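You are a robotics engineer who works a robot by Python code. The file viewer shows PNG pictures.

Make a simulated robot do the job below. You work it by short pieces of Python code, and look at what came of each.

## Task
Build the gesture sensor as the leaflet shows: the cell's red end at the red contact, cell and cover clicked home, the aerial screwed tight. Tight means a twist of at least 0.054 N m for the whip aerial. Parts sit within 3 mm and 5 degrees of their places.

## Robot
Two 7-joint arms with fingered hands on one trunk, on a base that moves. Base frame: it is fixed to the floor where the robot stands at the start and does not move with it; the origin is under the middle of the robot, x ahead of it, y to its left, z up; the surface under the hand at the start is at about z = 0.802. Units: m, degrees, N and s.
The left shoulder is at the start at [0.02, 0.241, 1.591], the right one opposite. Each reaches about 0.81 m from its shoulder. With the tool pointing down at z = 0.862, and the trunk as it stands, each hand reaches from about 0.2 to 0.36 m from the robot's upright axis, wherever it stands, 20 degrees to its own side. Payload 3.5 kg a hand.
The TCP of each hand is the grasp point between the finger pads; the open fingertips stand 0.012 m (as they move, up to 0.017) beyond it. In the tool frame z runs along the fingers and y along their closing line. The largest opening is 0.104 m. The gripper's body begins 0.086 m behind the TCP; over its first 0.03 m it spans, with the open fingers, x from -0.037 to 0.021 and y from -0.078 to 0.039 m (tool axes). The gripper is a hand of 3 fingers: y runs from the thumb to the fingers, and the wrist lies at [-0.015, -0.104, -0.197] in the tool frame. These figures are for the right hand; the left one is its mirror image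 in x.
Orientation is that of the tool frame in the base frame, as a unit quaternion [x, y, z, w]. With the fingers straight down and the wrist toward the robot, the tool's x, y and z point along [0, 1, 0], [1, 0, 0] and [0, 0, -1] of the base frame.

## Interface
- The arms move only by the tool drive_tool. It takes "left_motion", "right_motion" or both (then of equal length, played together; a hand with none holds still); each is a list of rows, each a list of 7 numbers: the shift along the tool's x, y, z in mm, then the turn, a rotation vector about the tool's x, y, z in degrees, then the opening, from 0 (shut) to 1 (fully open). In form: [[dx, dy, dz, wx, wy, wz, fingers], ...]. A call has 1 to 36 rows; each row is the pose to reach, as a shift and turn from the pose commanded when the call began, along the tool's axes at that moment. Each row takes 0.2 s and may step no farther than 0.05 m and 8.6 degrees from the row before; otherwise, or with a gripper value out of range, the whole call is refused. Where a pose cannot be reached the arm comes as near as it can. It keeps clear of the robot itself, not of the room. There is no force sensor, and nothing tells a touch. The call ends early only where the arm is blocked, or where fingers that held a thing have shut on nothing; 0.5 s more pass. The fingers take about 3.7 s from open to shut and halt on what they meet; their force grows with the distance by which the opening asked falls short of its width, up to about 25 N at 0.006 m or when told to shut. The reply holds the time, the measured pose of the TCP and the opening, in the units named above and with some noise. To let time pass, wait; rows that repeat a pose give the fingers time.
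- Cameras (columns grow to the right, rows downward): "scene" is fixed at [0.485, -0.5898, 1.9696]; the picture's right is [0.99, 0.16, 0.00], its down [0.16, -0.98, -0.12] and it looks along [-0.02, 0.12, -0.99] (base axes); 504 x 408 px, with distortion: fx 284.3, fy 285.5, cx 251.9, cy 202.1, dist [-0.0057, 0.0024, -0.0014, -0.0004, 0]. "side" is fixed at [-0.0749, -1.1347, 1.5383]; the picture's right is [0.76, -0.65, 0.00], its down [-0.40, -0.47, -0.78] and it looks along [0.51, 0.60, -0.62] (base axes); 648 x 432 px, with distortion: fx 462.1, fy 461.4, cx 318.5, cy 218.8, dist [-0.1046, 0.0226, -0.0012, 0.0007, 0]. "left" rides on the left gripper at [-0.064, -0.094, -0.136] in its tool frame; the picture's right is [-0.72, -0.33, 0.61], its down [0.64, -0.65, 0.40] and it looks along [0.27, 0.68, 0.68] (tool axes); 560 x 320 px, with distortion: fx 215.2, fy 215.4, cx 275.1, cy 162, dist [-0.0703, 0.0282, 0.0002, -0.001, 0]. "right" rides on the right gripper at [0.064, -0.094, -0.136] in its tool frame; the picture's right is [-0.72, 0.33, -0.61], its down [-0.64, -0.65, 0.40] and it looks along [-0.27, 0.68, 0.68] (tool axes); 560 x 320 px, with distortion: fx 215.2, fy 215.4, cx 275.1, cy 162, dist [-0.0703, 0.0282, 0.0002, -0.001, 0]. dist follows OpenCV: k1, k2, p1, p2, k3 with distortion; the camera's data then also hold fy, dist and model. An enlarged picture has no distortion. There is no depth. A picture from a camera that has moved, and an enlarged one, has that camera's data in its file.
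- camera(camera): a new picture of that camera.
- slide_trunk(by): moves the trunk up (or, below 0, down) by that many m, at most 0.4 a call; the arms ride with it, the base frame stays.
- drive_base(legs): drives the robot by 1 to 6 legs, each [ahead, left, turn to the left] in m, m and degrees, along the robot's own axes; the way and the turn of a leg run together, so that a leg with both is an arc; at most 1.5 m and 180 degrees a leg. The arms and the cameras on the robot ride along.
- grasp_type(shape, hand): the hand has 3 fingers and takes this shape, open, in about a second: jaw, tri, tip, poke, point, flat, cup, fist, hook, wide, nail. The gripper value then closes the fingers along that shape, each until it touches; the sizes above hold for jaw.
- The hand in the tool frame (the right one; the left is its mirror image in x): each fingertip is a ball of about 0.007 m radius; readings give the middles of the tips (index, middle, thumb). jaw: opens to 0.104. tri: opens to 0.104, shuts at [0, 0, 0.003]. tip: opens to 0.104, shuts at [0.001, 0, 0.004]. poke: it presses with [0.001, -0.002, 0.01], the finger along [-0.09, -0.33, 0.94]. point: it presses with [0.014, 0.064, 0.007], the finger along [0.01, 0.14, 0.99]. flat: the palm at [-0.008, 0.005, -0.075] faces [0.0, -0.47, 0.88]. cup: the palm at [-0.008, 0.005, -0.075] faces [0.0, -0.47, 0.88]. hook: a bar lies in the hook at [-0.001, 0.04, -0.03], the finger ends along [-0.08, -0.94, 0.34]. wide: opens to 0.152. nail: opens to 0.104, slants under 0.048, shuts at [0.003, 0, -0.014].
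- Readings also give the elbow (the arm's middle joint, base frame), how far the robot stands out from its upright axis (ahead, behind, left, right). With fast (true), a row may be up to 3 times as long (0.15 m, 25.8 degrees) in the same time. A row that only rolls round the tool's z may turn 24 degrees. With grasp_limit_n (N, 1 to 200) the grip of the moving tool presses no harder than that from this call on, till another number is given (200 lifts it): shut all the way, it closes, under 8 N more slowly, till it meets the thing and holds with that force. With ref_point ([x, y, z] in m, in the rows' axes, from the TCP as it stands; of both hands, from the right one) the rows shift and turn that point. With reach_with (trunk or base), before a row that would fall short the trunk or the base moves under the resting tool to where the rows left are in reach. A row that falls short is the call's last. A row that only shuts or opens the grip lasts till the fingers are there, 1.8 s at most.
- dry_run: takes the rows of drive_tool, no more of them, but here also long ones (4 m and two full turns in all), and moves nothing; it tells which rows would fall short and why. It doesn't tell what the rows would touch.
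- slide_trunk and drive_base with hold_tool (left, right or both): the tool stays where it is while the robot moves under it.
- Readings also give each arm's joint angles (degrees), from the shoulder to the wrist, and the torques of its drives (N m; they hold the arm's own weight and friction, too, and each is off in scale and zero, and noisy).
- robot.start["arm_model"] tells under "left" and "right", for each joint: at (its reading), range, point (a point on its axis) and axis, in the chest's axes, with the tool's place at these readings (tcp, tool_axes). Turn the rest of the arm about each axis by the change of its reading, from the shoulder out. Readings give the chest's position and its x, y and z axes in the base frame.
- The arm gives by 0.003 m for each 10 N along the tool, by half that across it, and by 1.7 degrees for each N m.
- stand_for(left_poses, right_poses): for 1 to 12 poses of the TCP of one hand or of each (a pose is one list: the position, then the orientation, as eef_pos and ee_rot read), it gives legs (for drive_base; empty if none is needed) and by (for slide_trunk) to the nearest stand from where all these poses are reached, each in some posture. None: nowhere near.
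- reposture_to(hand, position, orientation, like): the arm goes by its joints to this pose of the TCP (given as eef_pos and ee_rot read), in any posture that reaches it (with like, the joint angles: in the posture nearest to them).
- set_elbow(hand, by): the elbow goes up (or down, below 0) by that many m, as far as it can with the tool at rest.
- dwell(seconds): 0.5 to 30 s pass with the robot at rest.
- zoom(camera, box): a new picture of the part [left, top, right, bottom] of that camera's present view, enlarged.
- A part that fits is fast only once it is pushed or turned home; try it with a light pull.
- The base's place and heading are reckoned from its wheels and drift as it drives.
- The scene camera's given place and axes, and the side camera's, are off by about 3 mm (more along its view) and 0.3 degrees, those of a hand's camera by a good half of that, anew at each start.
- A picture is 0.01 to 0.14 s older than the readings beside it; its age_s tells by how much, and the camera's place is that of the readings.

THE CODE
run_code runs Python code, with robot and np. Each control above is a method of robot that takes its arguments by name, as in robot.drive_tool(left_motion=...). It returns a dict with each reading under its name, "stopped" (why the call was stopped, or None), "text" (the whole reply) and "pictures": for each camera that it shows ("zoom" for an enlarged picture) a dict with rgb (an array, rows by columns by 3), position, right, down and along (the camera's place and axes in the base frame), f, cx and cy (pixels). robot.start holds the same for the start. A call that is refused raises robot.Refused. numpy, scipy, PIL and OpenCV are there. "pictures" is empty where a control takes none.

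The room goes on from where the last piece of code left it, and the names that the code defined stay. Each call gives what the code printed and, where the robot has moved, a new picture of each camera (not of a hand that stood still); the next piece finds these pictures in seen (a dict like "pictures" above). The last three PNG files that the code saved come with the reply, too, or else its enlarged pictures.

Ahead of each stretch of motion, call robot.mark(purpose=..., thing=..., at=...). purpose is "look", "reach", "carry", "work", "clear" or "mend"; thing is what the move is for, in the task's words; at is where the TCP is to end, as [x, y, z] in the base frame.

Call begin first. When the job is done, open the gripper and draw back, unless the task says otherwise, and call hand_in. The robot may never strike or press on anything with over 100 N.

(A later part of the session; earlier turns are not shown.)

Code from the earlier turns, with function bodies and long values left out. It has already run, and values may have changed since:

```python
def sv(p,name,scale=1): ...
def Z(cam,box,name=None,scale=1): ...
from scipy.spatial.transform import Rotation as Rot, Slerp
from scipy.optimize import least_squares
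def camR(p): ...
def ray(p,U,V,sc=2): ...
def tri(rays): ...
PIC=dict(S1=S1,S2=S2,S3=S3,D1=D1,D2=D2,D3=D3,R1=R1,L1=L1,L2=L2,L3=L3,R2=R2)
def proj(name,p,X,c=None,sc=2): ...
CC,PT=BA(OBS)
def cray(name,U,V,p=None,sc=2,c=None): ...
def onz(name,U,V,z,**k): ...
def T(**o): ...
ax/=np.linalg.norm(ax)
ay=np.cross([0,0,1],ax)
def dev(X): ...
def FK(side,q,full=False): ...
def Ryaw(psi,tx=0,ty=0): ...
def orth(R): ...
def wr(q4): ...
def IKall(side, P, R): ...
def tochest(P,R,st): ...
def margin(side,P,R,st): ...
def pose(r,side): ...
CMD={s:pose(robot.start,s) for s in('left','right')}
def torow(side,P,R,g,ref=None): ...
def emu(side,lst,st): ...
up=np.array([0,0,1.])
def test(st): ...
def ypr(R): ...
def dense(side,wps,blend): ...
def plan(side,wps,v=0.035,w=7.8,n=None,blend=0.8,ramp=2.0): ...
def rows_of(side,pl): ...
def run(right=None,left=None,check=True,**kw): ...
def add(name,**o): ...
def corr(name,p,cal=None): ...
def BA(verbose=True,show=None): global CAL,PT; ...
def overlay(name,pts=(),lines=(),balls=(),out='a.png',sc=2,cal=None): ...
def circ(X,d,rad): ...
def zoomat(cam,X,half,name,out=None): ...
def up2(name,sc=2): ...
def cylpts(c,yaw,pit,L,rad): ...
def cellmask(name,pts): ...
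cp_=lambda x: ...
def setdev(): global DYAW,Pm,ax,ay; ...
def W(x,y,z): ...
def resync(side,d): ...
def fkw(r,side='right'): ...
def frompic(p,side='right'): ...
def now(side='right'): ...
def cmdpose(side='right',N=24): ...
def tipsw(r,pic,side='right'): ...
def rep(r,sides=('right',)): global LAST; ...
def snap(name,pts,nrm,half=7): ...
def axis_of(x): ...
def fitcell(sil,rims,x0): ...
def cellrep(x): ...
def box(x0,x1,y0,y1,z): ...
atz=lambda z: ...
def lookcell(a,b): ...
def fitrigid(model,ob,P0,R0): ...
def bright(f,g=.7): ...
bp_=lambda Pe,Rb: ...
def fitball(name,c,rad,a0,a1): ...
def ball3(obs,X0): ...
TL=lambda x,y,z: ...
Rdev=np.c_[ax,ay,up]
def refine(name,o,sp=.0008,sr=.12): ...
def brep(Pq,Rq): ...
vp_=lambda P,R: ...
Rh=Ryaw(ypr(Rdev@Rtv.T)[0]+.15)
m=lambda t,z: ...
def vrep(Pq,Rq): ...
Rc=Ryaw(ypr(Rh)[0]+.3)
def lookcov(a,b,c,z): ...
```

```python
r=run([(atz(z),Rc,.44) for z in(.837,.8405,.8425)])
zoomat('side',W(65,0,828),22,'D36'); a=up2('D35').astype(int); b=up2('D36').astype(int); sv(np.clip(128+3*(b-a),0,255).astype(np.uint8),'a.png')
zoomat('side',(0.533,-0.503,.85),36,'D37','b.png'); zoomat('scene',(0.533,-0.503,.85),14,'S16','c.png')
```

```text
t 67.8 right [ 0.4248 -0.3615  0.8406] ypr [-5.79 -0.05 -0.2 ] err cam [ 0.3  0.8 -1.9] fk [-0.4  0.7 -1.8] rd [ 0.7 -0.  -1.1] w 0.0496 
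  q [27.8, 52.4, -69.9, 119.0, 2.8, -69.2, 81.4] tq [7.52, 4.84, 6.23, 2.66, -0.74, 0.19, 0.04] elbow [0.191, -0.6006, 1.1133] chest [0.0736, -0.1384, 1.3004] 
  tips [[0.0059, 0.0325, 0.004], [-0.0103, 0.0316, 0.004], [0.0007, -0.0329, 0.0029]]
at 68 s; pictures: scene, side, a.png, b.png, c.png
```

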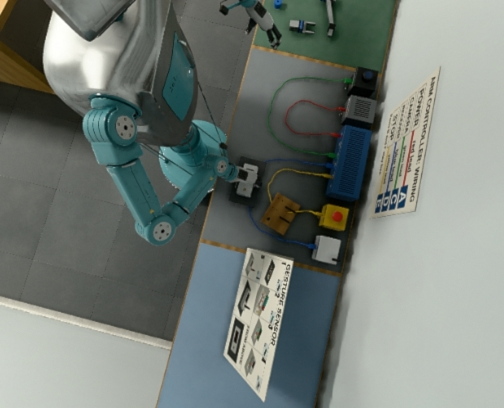

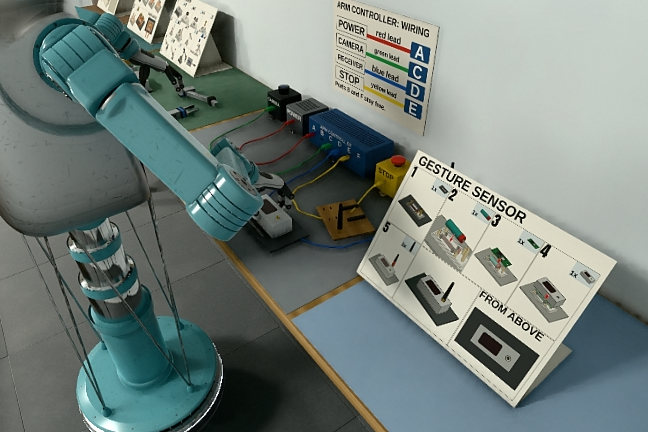

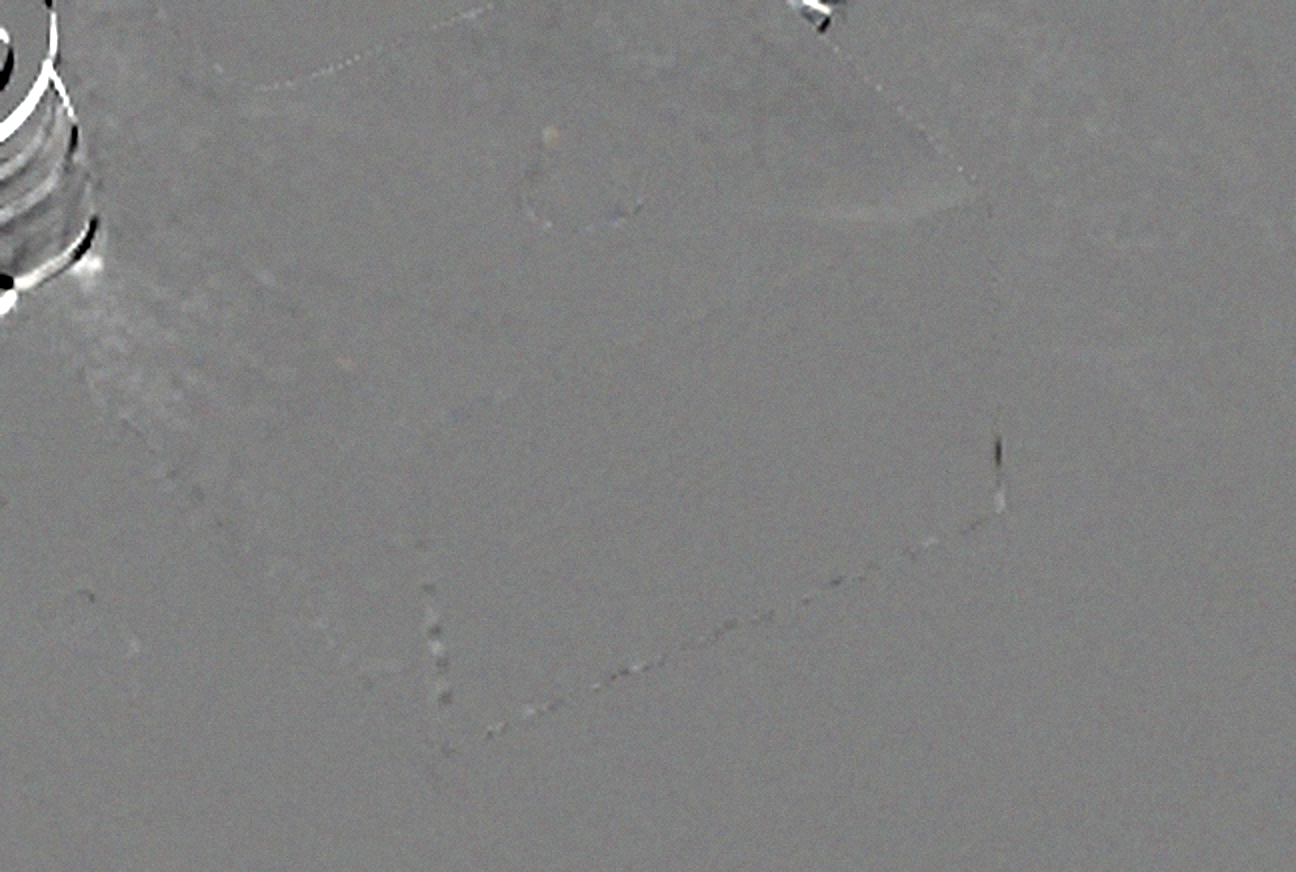

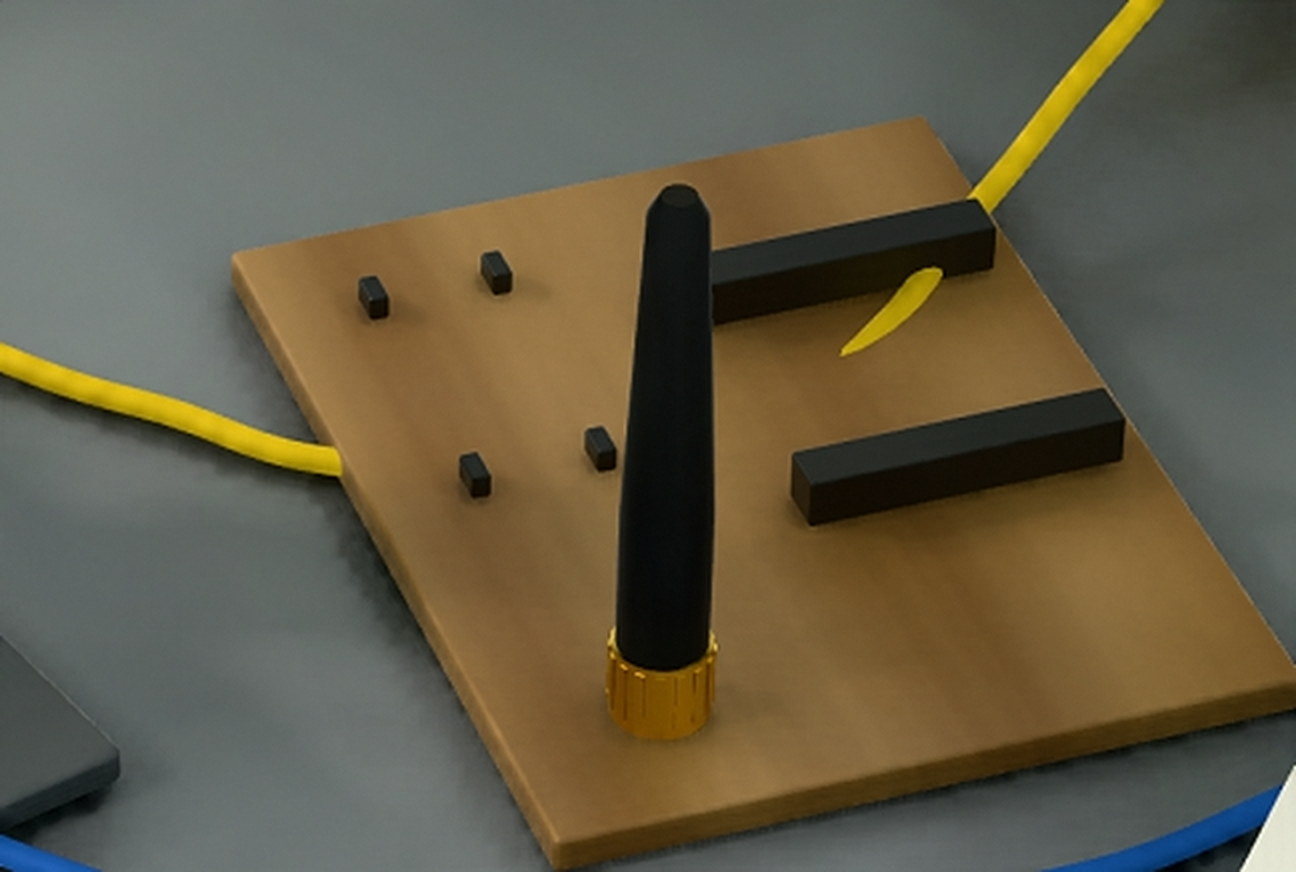

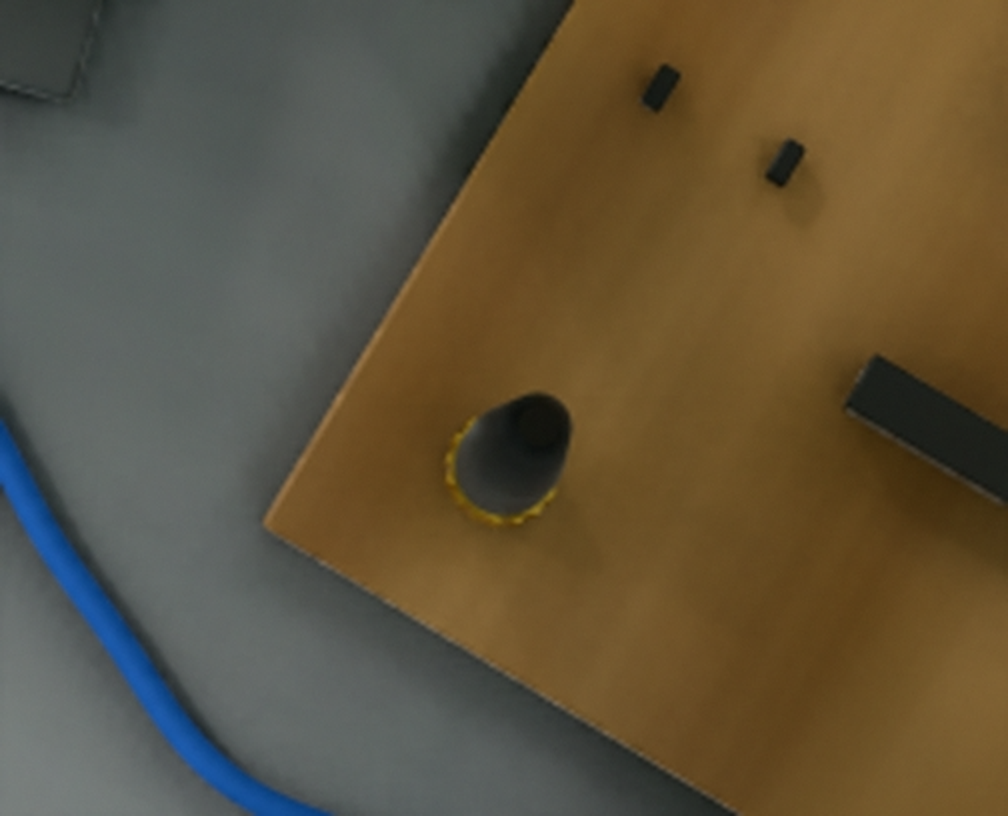

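```python
At,e1=T(S16=(539,424),D37=(678,196)); An,e2=T(S16=(503,469),D37=(663,645)); Ab,e3=T(S16=(499,474),D37=(661,706)); print(At,e1,An,e2,Ab,e3)
for v,(a,b) in((620,(617,711)),(520,(620,715)),(450,(626,715)),(350,(636,713)),(230,(646,710))):
    p=snap('D37',[(a,v),(b,v)],(1,0),5); o,d=cray('D37',(p[0][0]+p[1][0])/2,v); t=((An-o)[:2]@d[:2])/(d[:2]@d[:2]); X=o+d*t
    print(round(X[2],4),round(np.linalg.norm(cray('D37',*p[0])[1]-cray('D37',*p[1])[1])*t*1000,2))
A0=np.r_[(At[:2]*.4+An[:2]*.6),0.8058]
robot.mark(purpose='clear',thing='cover',at=atz(.88).round(4).tolist())
r=run([(atz(.8405),Rc,.49),(atz(.8405),Rc,.62)])
y4=20; Ry=Ryaw(y4); ga=A0+up*.038-Ry@np.array([-.0025,.0015,.0036])
robot.mark(purpose='reach',thing='aerial',at=ga.round(4).tolist())
p0=atz(.8405); m=lambda t,z: np.r_[(p0*(1-t)+ga*t)[:2],z]
pl=plan('right',[(m(0,.872),Rc,.62),(m(.25,.91),Ryaw(2),.52),(m(.85,.93),Ryaw(17),.38),(m(1,.92),Ry,.33),(m(1,.895),Ry,.28),(ga+up*.01,Ry,.22)],v=.025,blend=.4)+[(ga+up*.003,Ry,.22),(ga,Ry,.22)]; print(len(pl))
r=run(pl)
def aer(Pb,d=up): return [circ(Pb,d,.007),circ(Pb+d*.011,d,.007),circ(Pb+d*.038,d,.006),circ(Pb+d*.09,d,.0024)]
zoomat('right',now()[0],80,'R32'); zoomat('side',(0.533,-0.503,.85),36,'D38')
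overlay('R32',lines=aer(A0)); overlay('D38',lines=aer(A0),balls=[(x,.007) for x in tipsw(LAST,PIC['R32'])],out='b.png'); bright('b.png')
```

```text
[ 0.5328 -0.5031  0.8938] [0.1, 0.1] [ 0.5325 -0.5038  0.8181] [0.2, 0.2] [ 0.5326 -0.5037  0.8072] [0.2, 0.2]
0.8226 12.79
0.84 12.86
0.852 11.87
0.8689 10.28
0.8888 8.53
t 69.0 right [ 0.4237 -0.3611  0.8415] ypr [-5.64 -0.13 -0.15] err cam [-0.8  1.1  1. ] fk [0.2 0.9 0.6] rd [0.6 1.3 0.3] w 0.0642 
  q [27.8, 52.3, -69.9, 118.9, 2.6, -69.2, 81.4] tq [7.45, 5.87, 5.63, 1.98, -0.58, 0.09, 0.02] elbow [0.1873, -0.6009, 1.1138] chest [0.0732, -0.1383, 1.3006] 
  tips [[0.0058, 0.0394, 0.0039], [-0.0113, 0.0387, 0.004], [0.0002, -0.0406, 0.0026]]
16
t 72.6 right [ 0.53   -0.5037  0.8449] ypr [20.19 -0.2   0.1 ] err cam [-0.4 -2.1 -2.5] fk [-0.5 -0.4 -0.9] rd [-1.1 -1.7 -0.2] w 0.0207 
  q [44.5, 62.7, -72.6, 86.4, 61.4, -25.3, 11.3] tq [9.28, 8.16, 7.34, 0.77, -0.1, 0.73, 0.05] elbow [0.2061, -0.6339, 1.184] chest [0.0729, -0.1384, 1.3012] 
  tips [[0.0067, 0.0184, 0.0033], [-0.0104, 0.0183, 0.0037], [0.0008, -0.0189, 0.0033]]
at 73 s; pictures: scene, right, side, a.png, b.png
```

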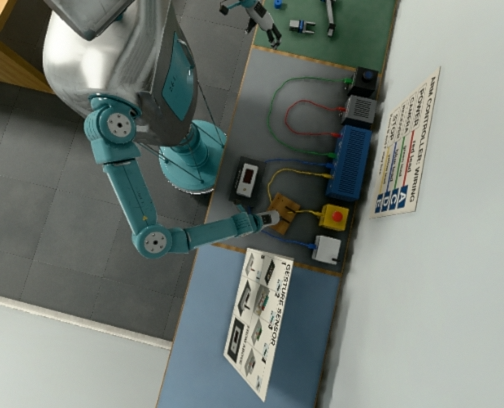

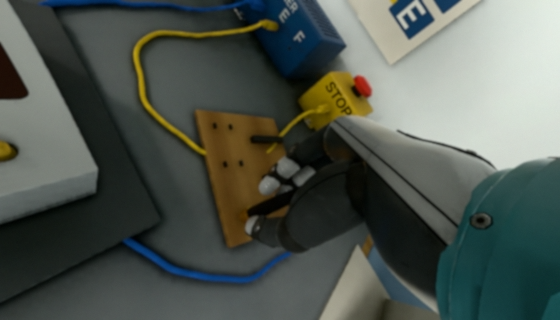

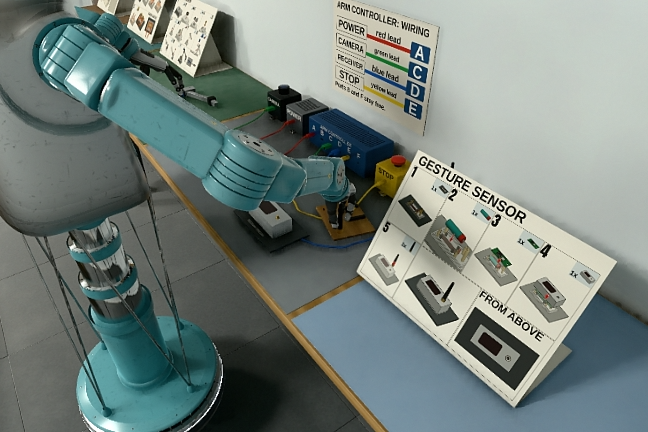

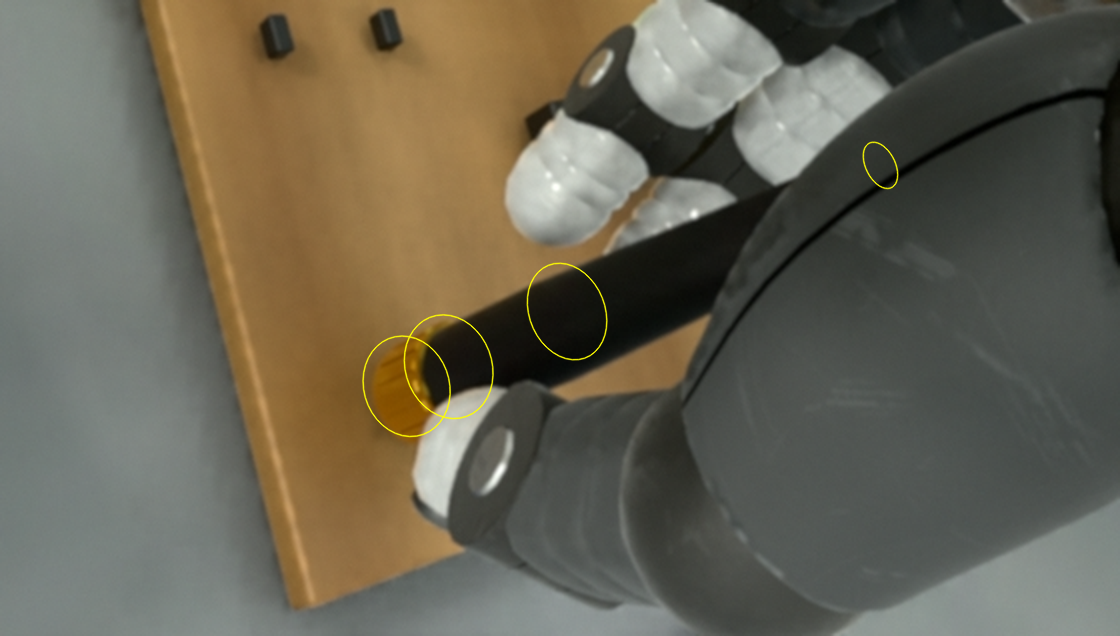

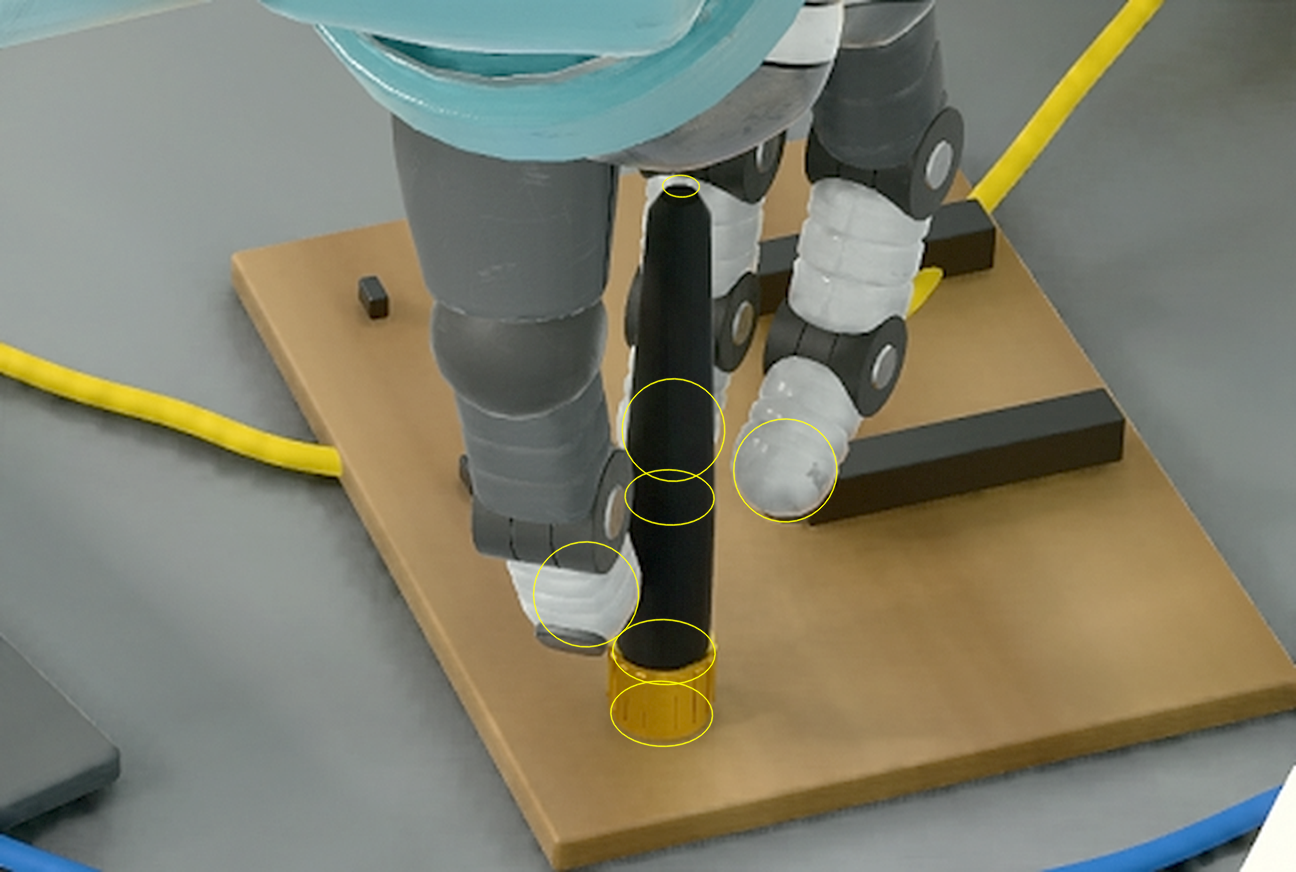

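```python
def arad(h): return np.interp(h,[0,.011,.0111,.034,.083,.087],[.0072,.0072,.0063,.0063,.0041,.0024])
def aer(Pb,d=up): return [circ(Pb+d*h,d,arad(h)) for h in(0,.011,.034,.083,.087)]
def fitaer(sil,pts,P0,d0=up,zprior=None):
    def un(x): d=np.array([x[3],x[4],1]); return x[:3],d/np.linalg.norm(d)
    def f(x):
        c,d=un(x); r=[]
        for n,uv in sil:
            o,e=cray(n,*uv); m=np.cross(e,d); h=np.linalg.lstsq(np.c_[d,-e],o-c,rcond=None)[0][0]; r.append((abs((c-o)@m)/np.linalg.norm(m)-arad(max(h,.012))-x[5])/.00015)
        for n,uv,h in pts:   # points on the circle at height h
            o,e=cray(n,*uv); cc=c+d*h; X=o+e*((cc-o)@d)/(e@d); r.append((np.linalg.norm(X-cc)-arad(h))/.0003)
        r.append(x[5]/.0003); r.append((x[2]-P0[2])/(zprior or .01))
        return np.array(r)
    s=least_squares(f,np.r_[P0,d0[:2]/d0[2],0],loss='soft_l1',x_scale=[1e-3]*3+[.02,.02,1e-3]); print('res',s.fun.round(1)); return un(s.x)
sil=[('R32',p) for p in snap('R32',[(470,315),(520,293),(590,262),(680,224)],(.4,.9))+snap('R32',[(580,377),(640,348),(690,323)],(.4,.9))]
sil+=[('D38',p) for p in snap('D38',[(711,620),(714,560),(715,450),(713,350),(710,230),(646,230),(641,290)],(1,0),5)]
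Pa,da=fitaer(sil,[('D38',(661,738),0),('R32',(373,398),0)],A0+up*.001)
P,R=now(); print(Pa,da,'at tips in tool',(R.T@(Pa+da*(P[2]-.0036-Pa[2])-P)*1000).round(1))
Pf=fkw(LAST)[0]; print('by fk',(R.T@(Pa+da*.036-Pf)*1000).round(1))
x=fitball('D38',(785,470),50,60,200); o=[cray('D38',*p) for p in x]
print(np.round([1000*np.linalg.norm(np.cross(tipsw(LAST,PIC['R32'])[1]-a,b)) for a,b in o],1))
```

```text
res [-0.  -0.2 -0.7 -0.6 -0.5 -0.6 -0.3 -0.1 -0.1 -0.1  1.7  0.9  1.   0.9  0.1 -0.1 -0.1  0.2]
[ 0.5315 -0.5047  0.8088] [-0.0048 -0.0026  1.    ] at tips in tool [-1.5  0.9  3.6]
by fk [-3.1  0.4  1.6]
[6.4 6.4 6.3 6.5 6.5 6.5 6.6 6.7 7.  7.1 7.3 7.3]
at 73 s; pictures: none, as the robot has not moved
```

```python
r=run([(ga,Ry,.15),(ga,Ry,0)],grasp_limit_n=7)
zoomat('side',(0.533,-0.503,.85),36,'D39'); overlay('D39',lines=aer(A0+up*.001),out='c.png'); bright('c.png')
robot.mark(purpose='carry',thing='aerial',at=[0.42,-0.402,0.888])
r=run([(ga+up*z,Ry,0) for z in(.004,.012,.02)],grasp_limit_n=13)
zoomat('right',now()[0],80,'R33'); zoomat('side',(0.533,-0.503,.87),36,'D40')
overlay('R33',lines=aer(A0+up*.021)); overlay('D40',lines=aer(A0+up*.021),out='b.png'); bright('b.png')
```

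```text
t 74.6 right [ 0.53   -0.5039  0.8452] ypr [20.18 -0.22  0.07] err cam [-0.3 -2.2 -2.2] fk [-0.2 -1.4 -0.6] rd [-1.3 -1.7 -0.2] w 0.0067 
  q [44.5, 62.8, -72.6, 86.4, 61.3, -25.2, 11.4] tq [9.61, 7.54, 7.52, 0.49, -0.04, 0.59, 0.02] elbow [0.2061, -0.6339, 1.184] chest [0.073, -0.1384, 1.3012] 
  tips [[0.0066, 0.0094, 0.0046], [-0.0106, 0.0106, 0.0037], [-0.0008, -0.0101, 0.0024]]
t 75.7 right [ 0.5295 -0.5008  0.8658] ypr [20.25 -0.16  0.03] err cam [-0.9  0.9 -1.6] fk [-0.4 -0.4 -1.1] rd [-0.6  0.1 -0.8] w 0.0065 
  q [45.5, 64.8, -71.6, 89.9, 61.1, -27.8, 12.7] tq [10.28, 7.6, 7.66, 0.44, -0.02, 0.53, 0.01] elbow [0.2051, -0.6397, 1.19] chest [0.073, -0.1384, 1.3012] 
  tips [[0.0065, 0.007, 0.0035], [-0.0111, 0.0094, 0.004], [0.0001, -0.0094, 0.002]]
at 76 s; pictures: scene, right, side, c.png, a.png, b.png
```

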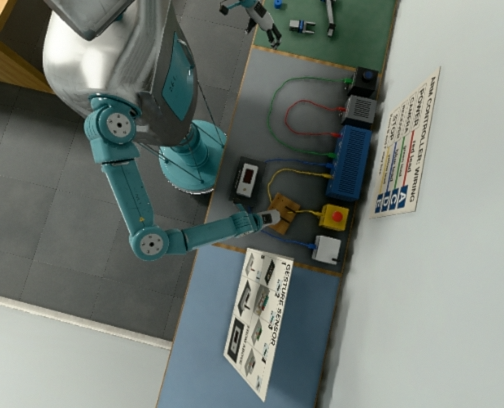

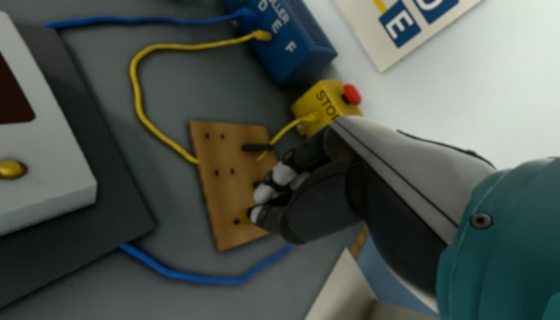

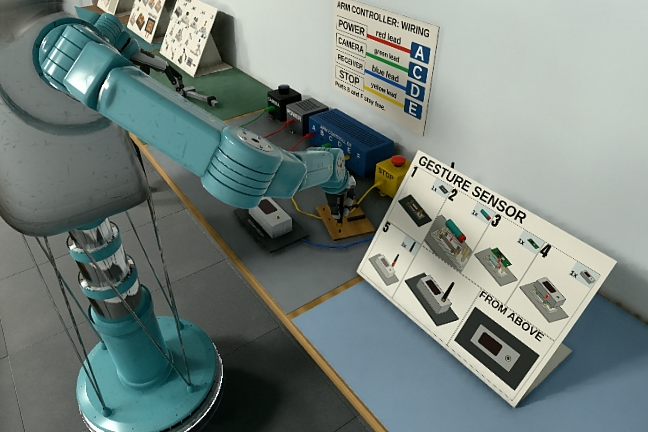

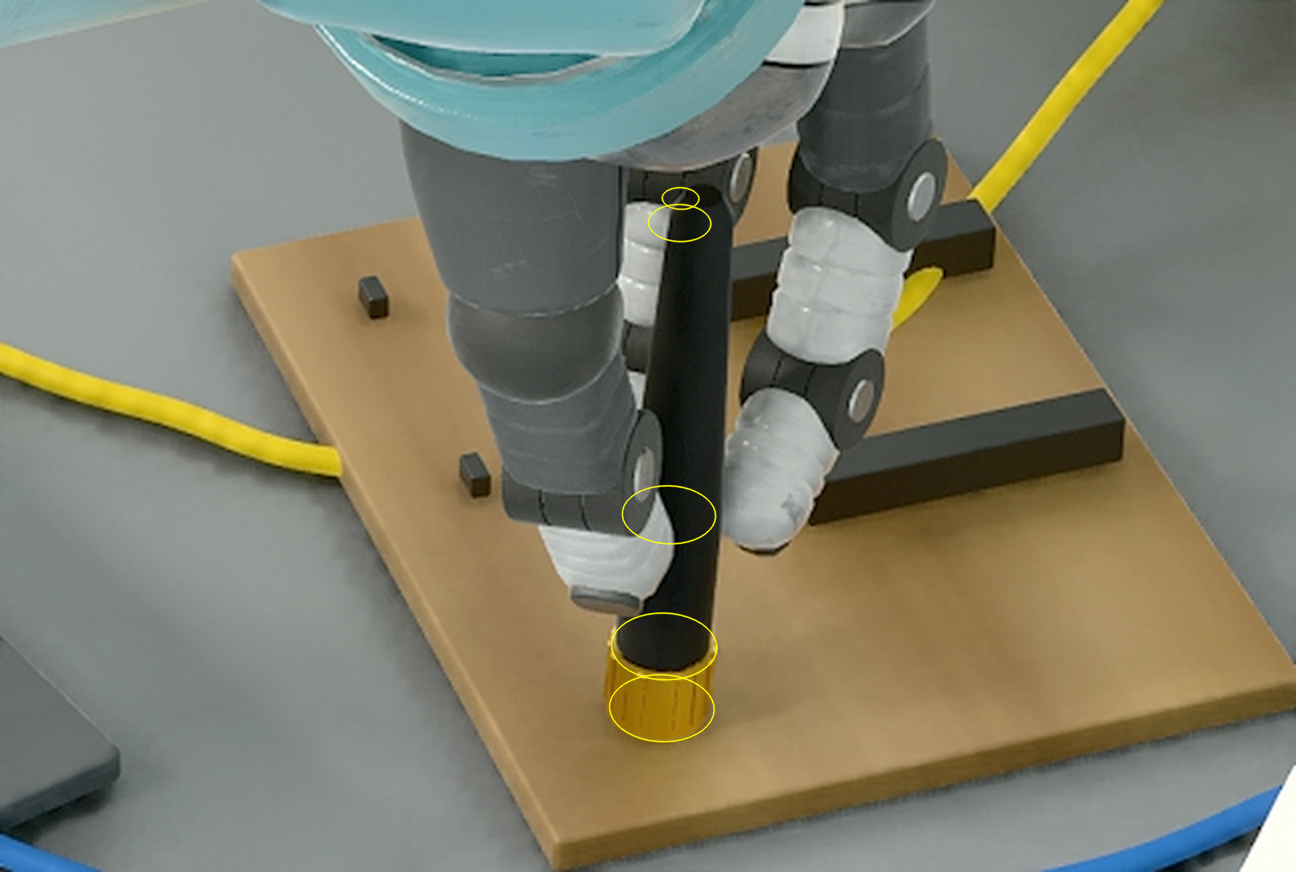

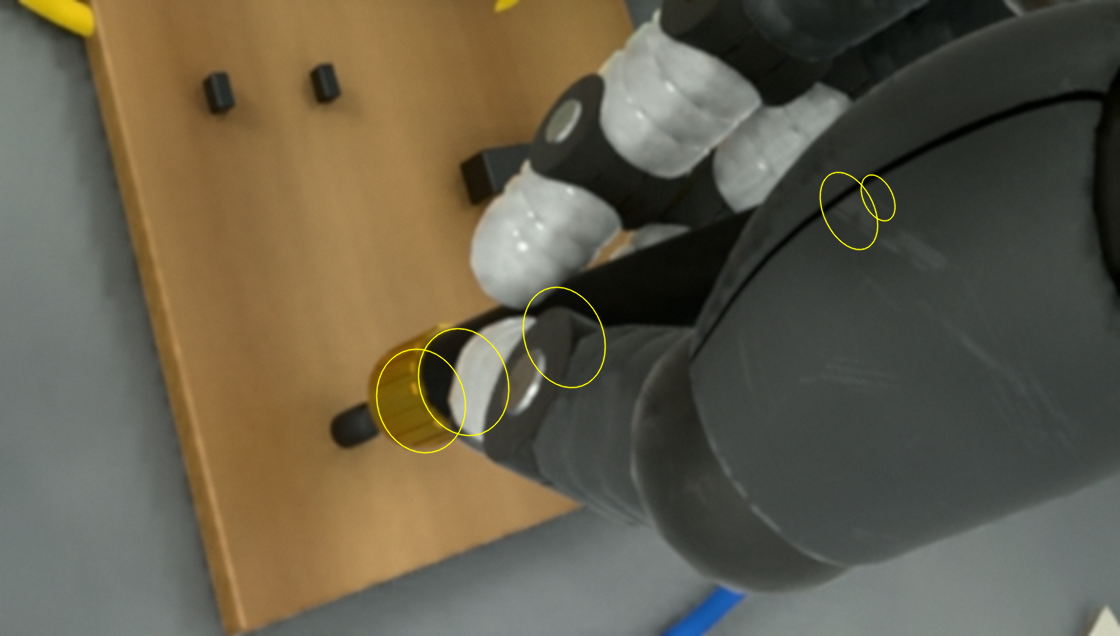

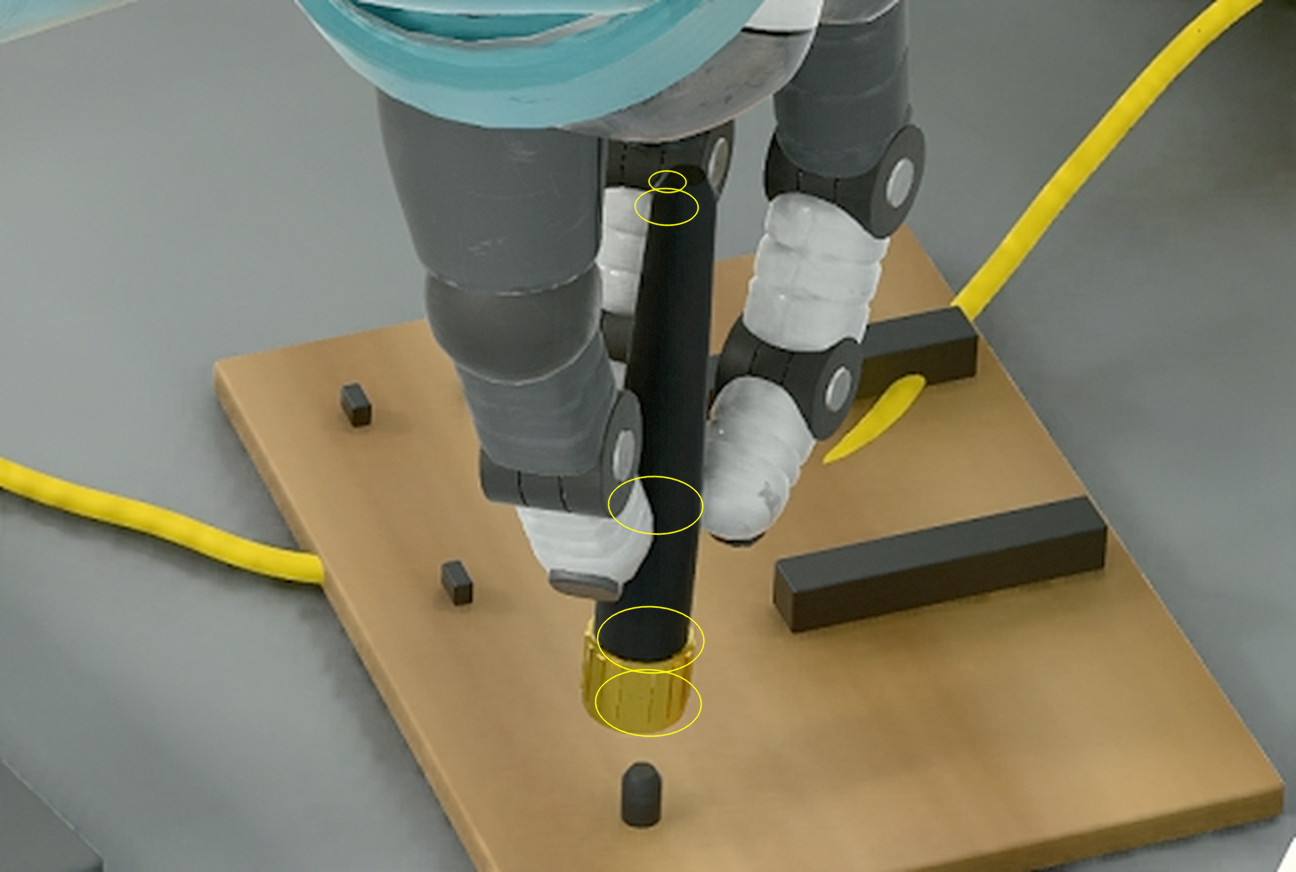

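```python
sil=[('R33',p) for p in snap('R33',[(485,311),(600,263),(660,241),(735,214)],(.4,.9),6)+snap('R33',[(472,446)],(.4,.9),0.5)[:0]]
sil+=[('D40',p) for p in snap('D40',[(692,610),(696,570),(712,320),(714,280),(717,220),(648,230),(641,290),(596,612)],(1,0),5)]
rim=[('D40',snap('D40',[p],n,4)[0],0) for p,n in(((636,733),(0,1)),((600,720),(-.7,.7)),((672,722),(.7,.7)))]+[('R33',snap('R33',[p],n,4)[0],0) for p,n in(((368,392),(1,0)),((383,358),(.7,.7)),((392,437),(-.6,.8)))]
rim+=[('R33',snap('R33',[p],n,4)[0],0.0112) for p,n in(((419,375),(1,0)),((433,338),(.7,.7)),((435,412),(-.7,.7)))]+[('D40',snap('D40',[(641,661)],(0,1),4)[0],.0112)]
Pa,da=fitaer(sil,rim,A0+up*.021)
P,R=now(); ta=R.T@(Pa-P); dta=R.T@da; print(Pa,da,'tool',(ta*1000).round(1),dta,'at tips',((ta+dta*(ta[2]-.0036))*1000).round(1))
overlay('R33',lines=aer(Pa,da)); overlay('D40',lines=aer(Pa,da),out='b.png'); bright('b.png')
```

```text
res [ 0.1 -0.   0.1 -0.1 -0.2  0.1 -0.1 -0.3  0.2 -0.3  0.3  0.4  0.8  0.6  0.1 -0.2 -0.4 -0.7 -0.2 -0.  -0.7 -0.3  0.4  0.1]
[ 0.5312 -0.5022  0.8273] [ 0.0424 -0.0288  0.9987] tool [-2.   1.  38.5] [-0.0412  0.0325 -0.9986] at tips [-3.4  2.2  3.6]
at 76 s; pictures: a.png, b.png
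```

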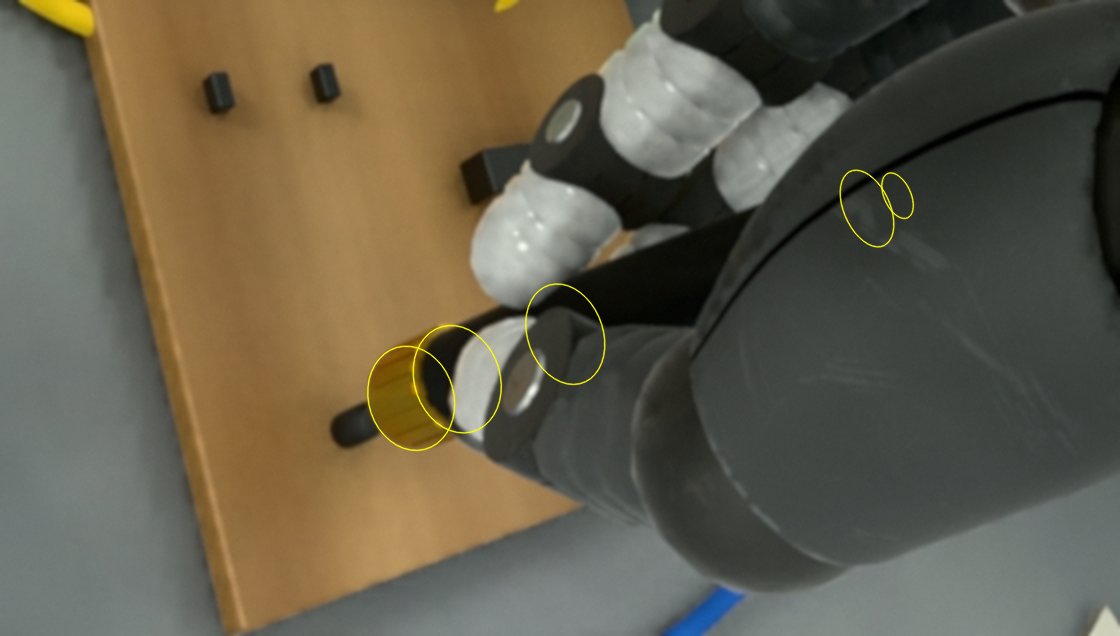

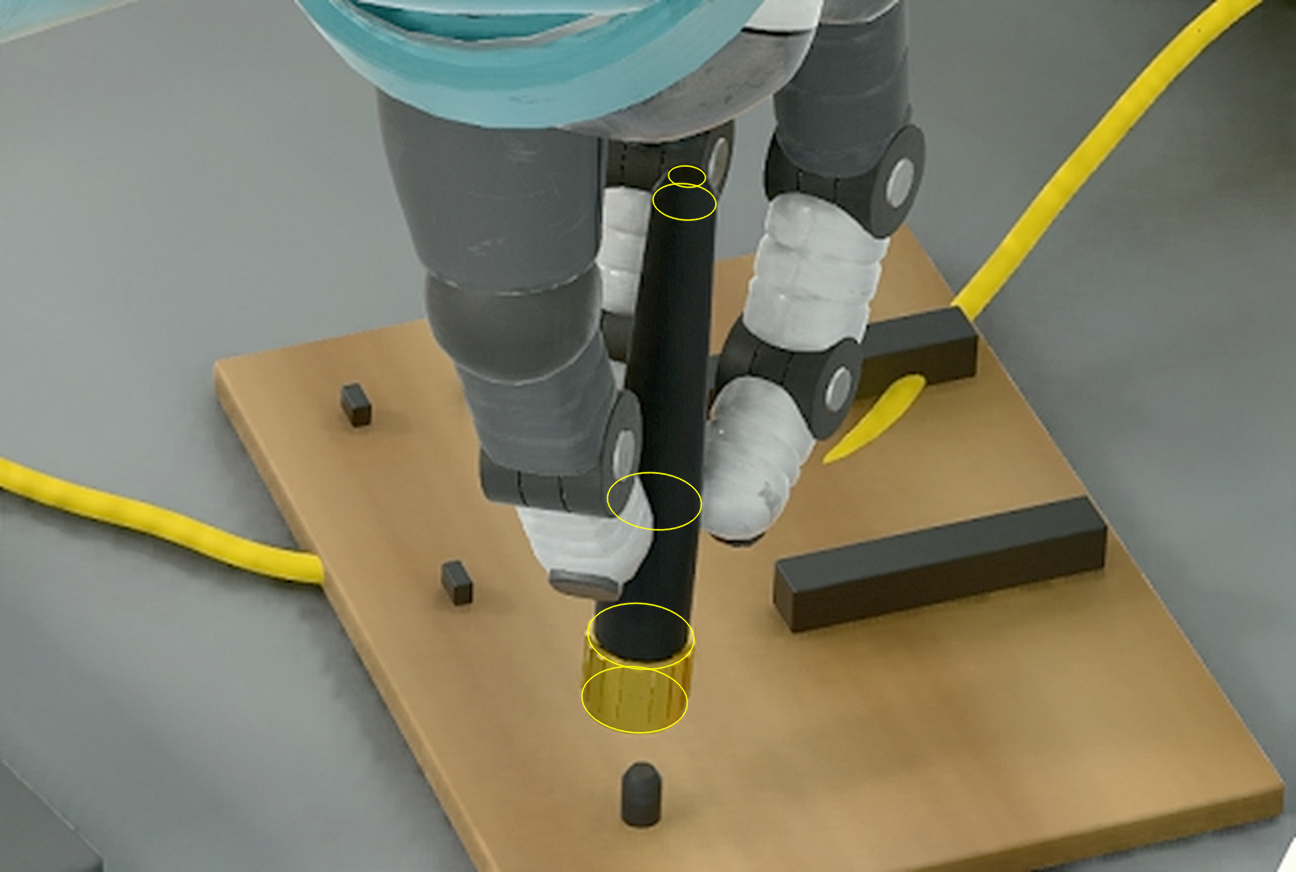

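```python
def AP(Pb,psi):
    Rcor=Rot.align_vectors([[0,0,-1]],[dta])[0].as_matrix(); R=Ryaw(psi)@Rcor; return np.array(Pb)-R@ta,R
ST=PT['stud'].copy(); print(ST); sz=lambda z: np.r_[ST[:2],z]
y5=172
m=lambda t,z: np.r_[(Pa*(1-t)+ST*t)[:2],z]
wps=[(*AP(m(t,z),y4+(y5-y4)*s_),0) for t,z,s_ in((.1,.852,.18),(.45,.872,.5),(.9,.872,.88),(1,.866,1),(1,.8595,1))]
test_=[torow('right',*w) for w in wps]+[torow('right',*AP(sz(.851),p),0) for p in range(y5,-141,-24)]
print(robot.dry_run(right_motion=test_)['text'],list(range(y5,-141,-24)))
pl=plan('right',wps,v=.012,w=8.2,blend=.5); print(len(pl))
r=run(pl)
zoomat('right',now()[0],80,'R34'); zoomat('side',sz(.89),36,'D41'); zoomat('scene',sz(.87),21,'S17')
for n,o in zip(('R34','D41','S17'),'abc'): overlay(n,lines=aer(sz(.8595)),pts=[ST],out=o+'.png')
```

```text
[ 0.42   -0.4018  0.8553]
right hand would fall short: row 18, 19 (row 18: joint 6, 7 at its end (1 is at the shoulder); short by 0.001 m and 8.0 degrees; another posture of the arm reaches the last pose; with reach_with the robot looks for a place from which the rows are in reach)
right fingertips at the last pose, as now bent (base frame): [[0.423, -0.413, 0.886], [0.409, -0.401, 0.886], [0.431, -0.397, 0.887]] [172, 148, 124, 100, 76, 52, 28, 4, -20, -44, -68, -92, -116, -140]
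22
t 80.7 right [ 0.4222 -0.404   0.8968] ypr [171.9   -2.01  -2.37] err cam [ 0.4  1.7 -1.1] fk [ 1.5 -0.9 -0. ] rd [ 1.4 -0.5 -0.5] w 0.0063 
  q [62.9, 41.4, -80.7, 78.1, 98.5, -100.7, -136.1] tq [13.17, 2.93, 6.71, 0.47, 0.29, -0.69, 0.03] elbow [0.3065, -0.5564, 1.1788] chest [0.0735, -0.1394, 1.2997] 
  tips [[0.0062, 0.0085, 0.0034], [-0.0118, 0.0092, 0.0033], [0.0001, -0.0094, 0.002]]
at 81 s; pictures: scene, right, side, a.png, b.png, c.png
```

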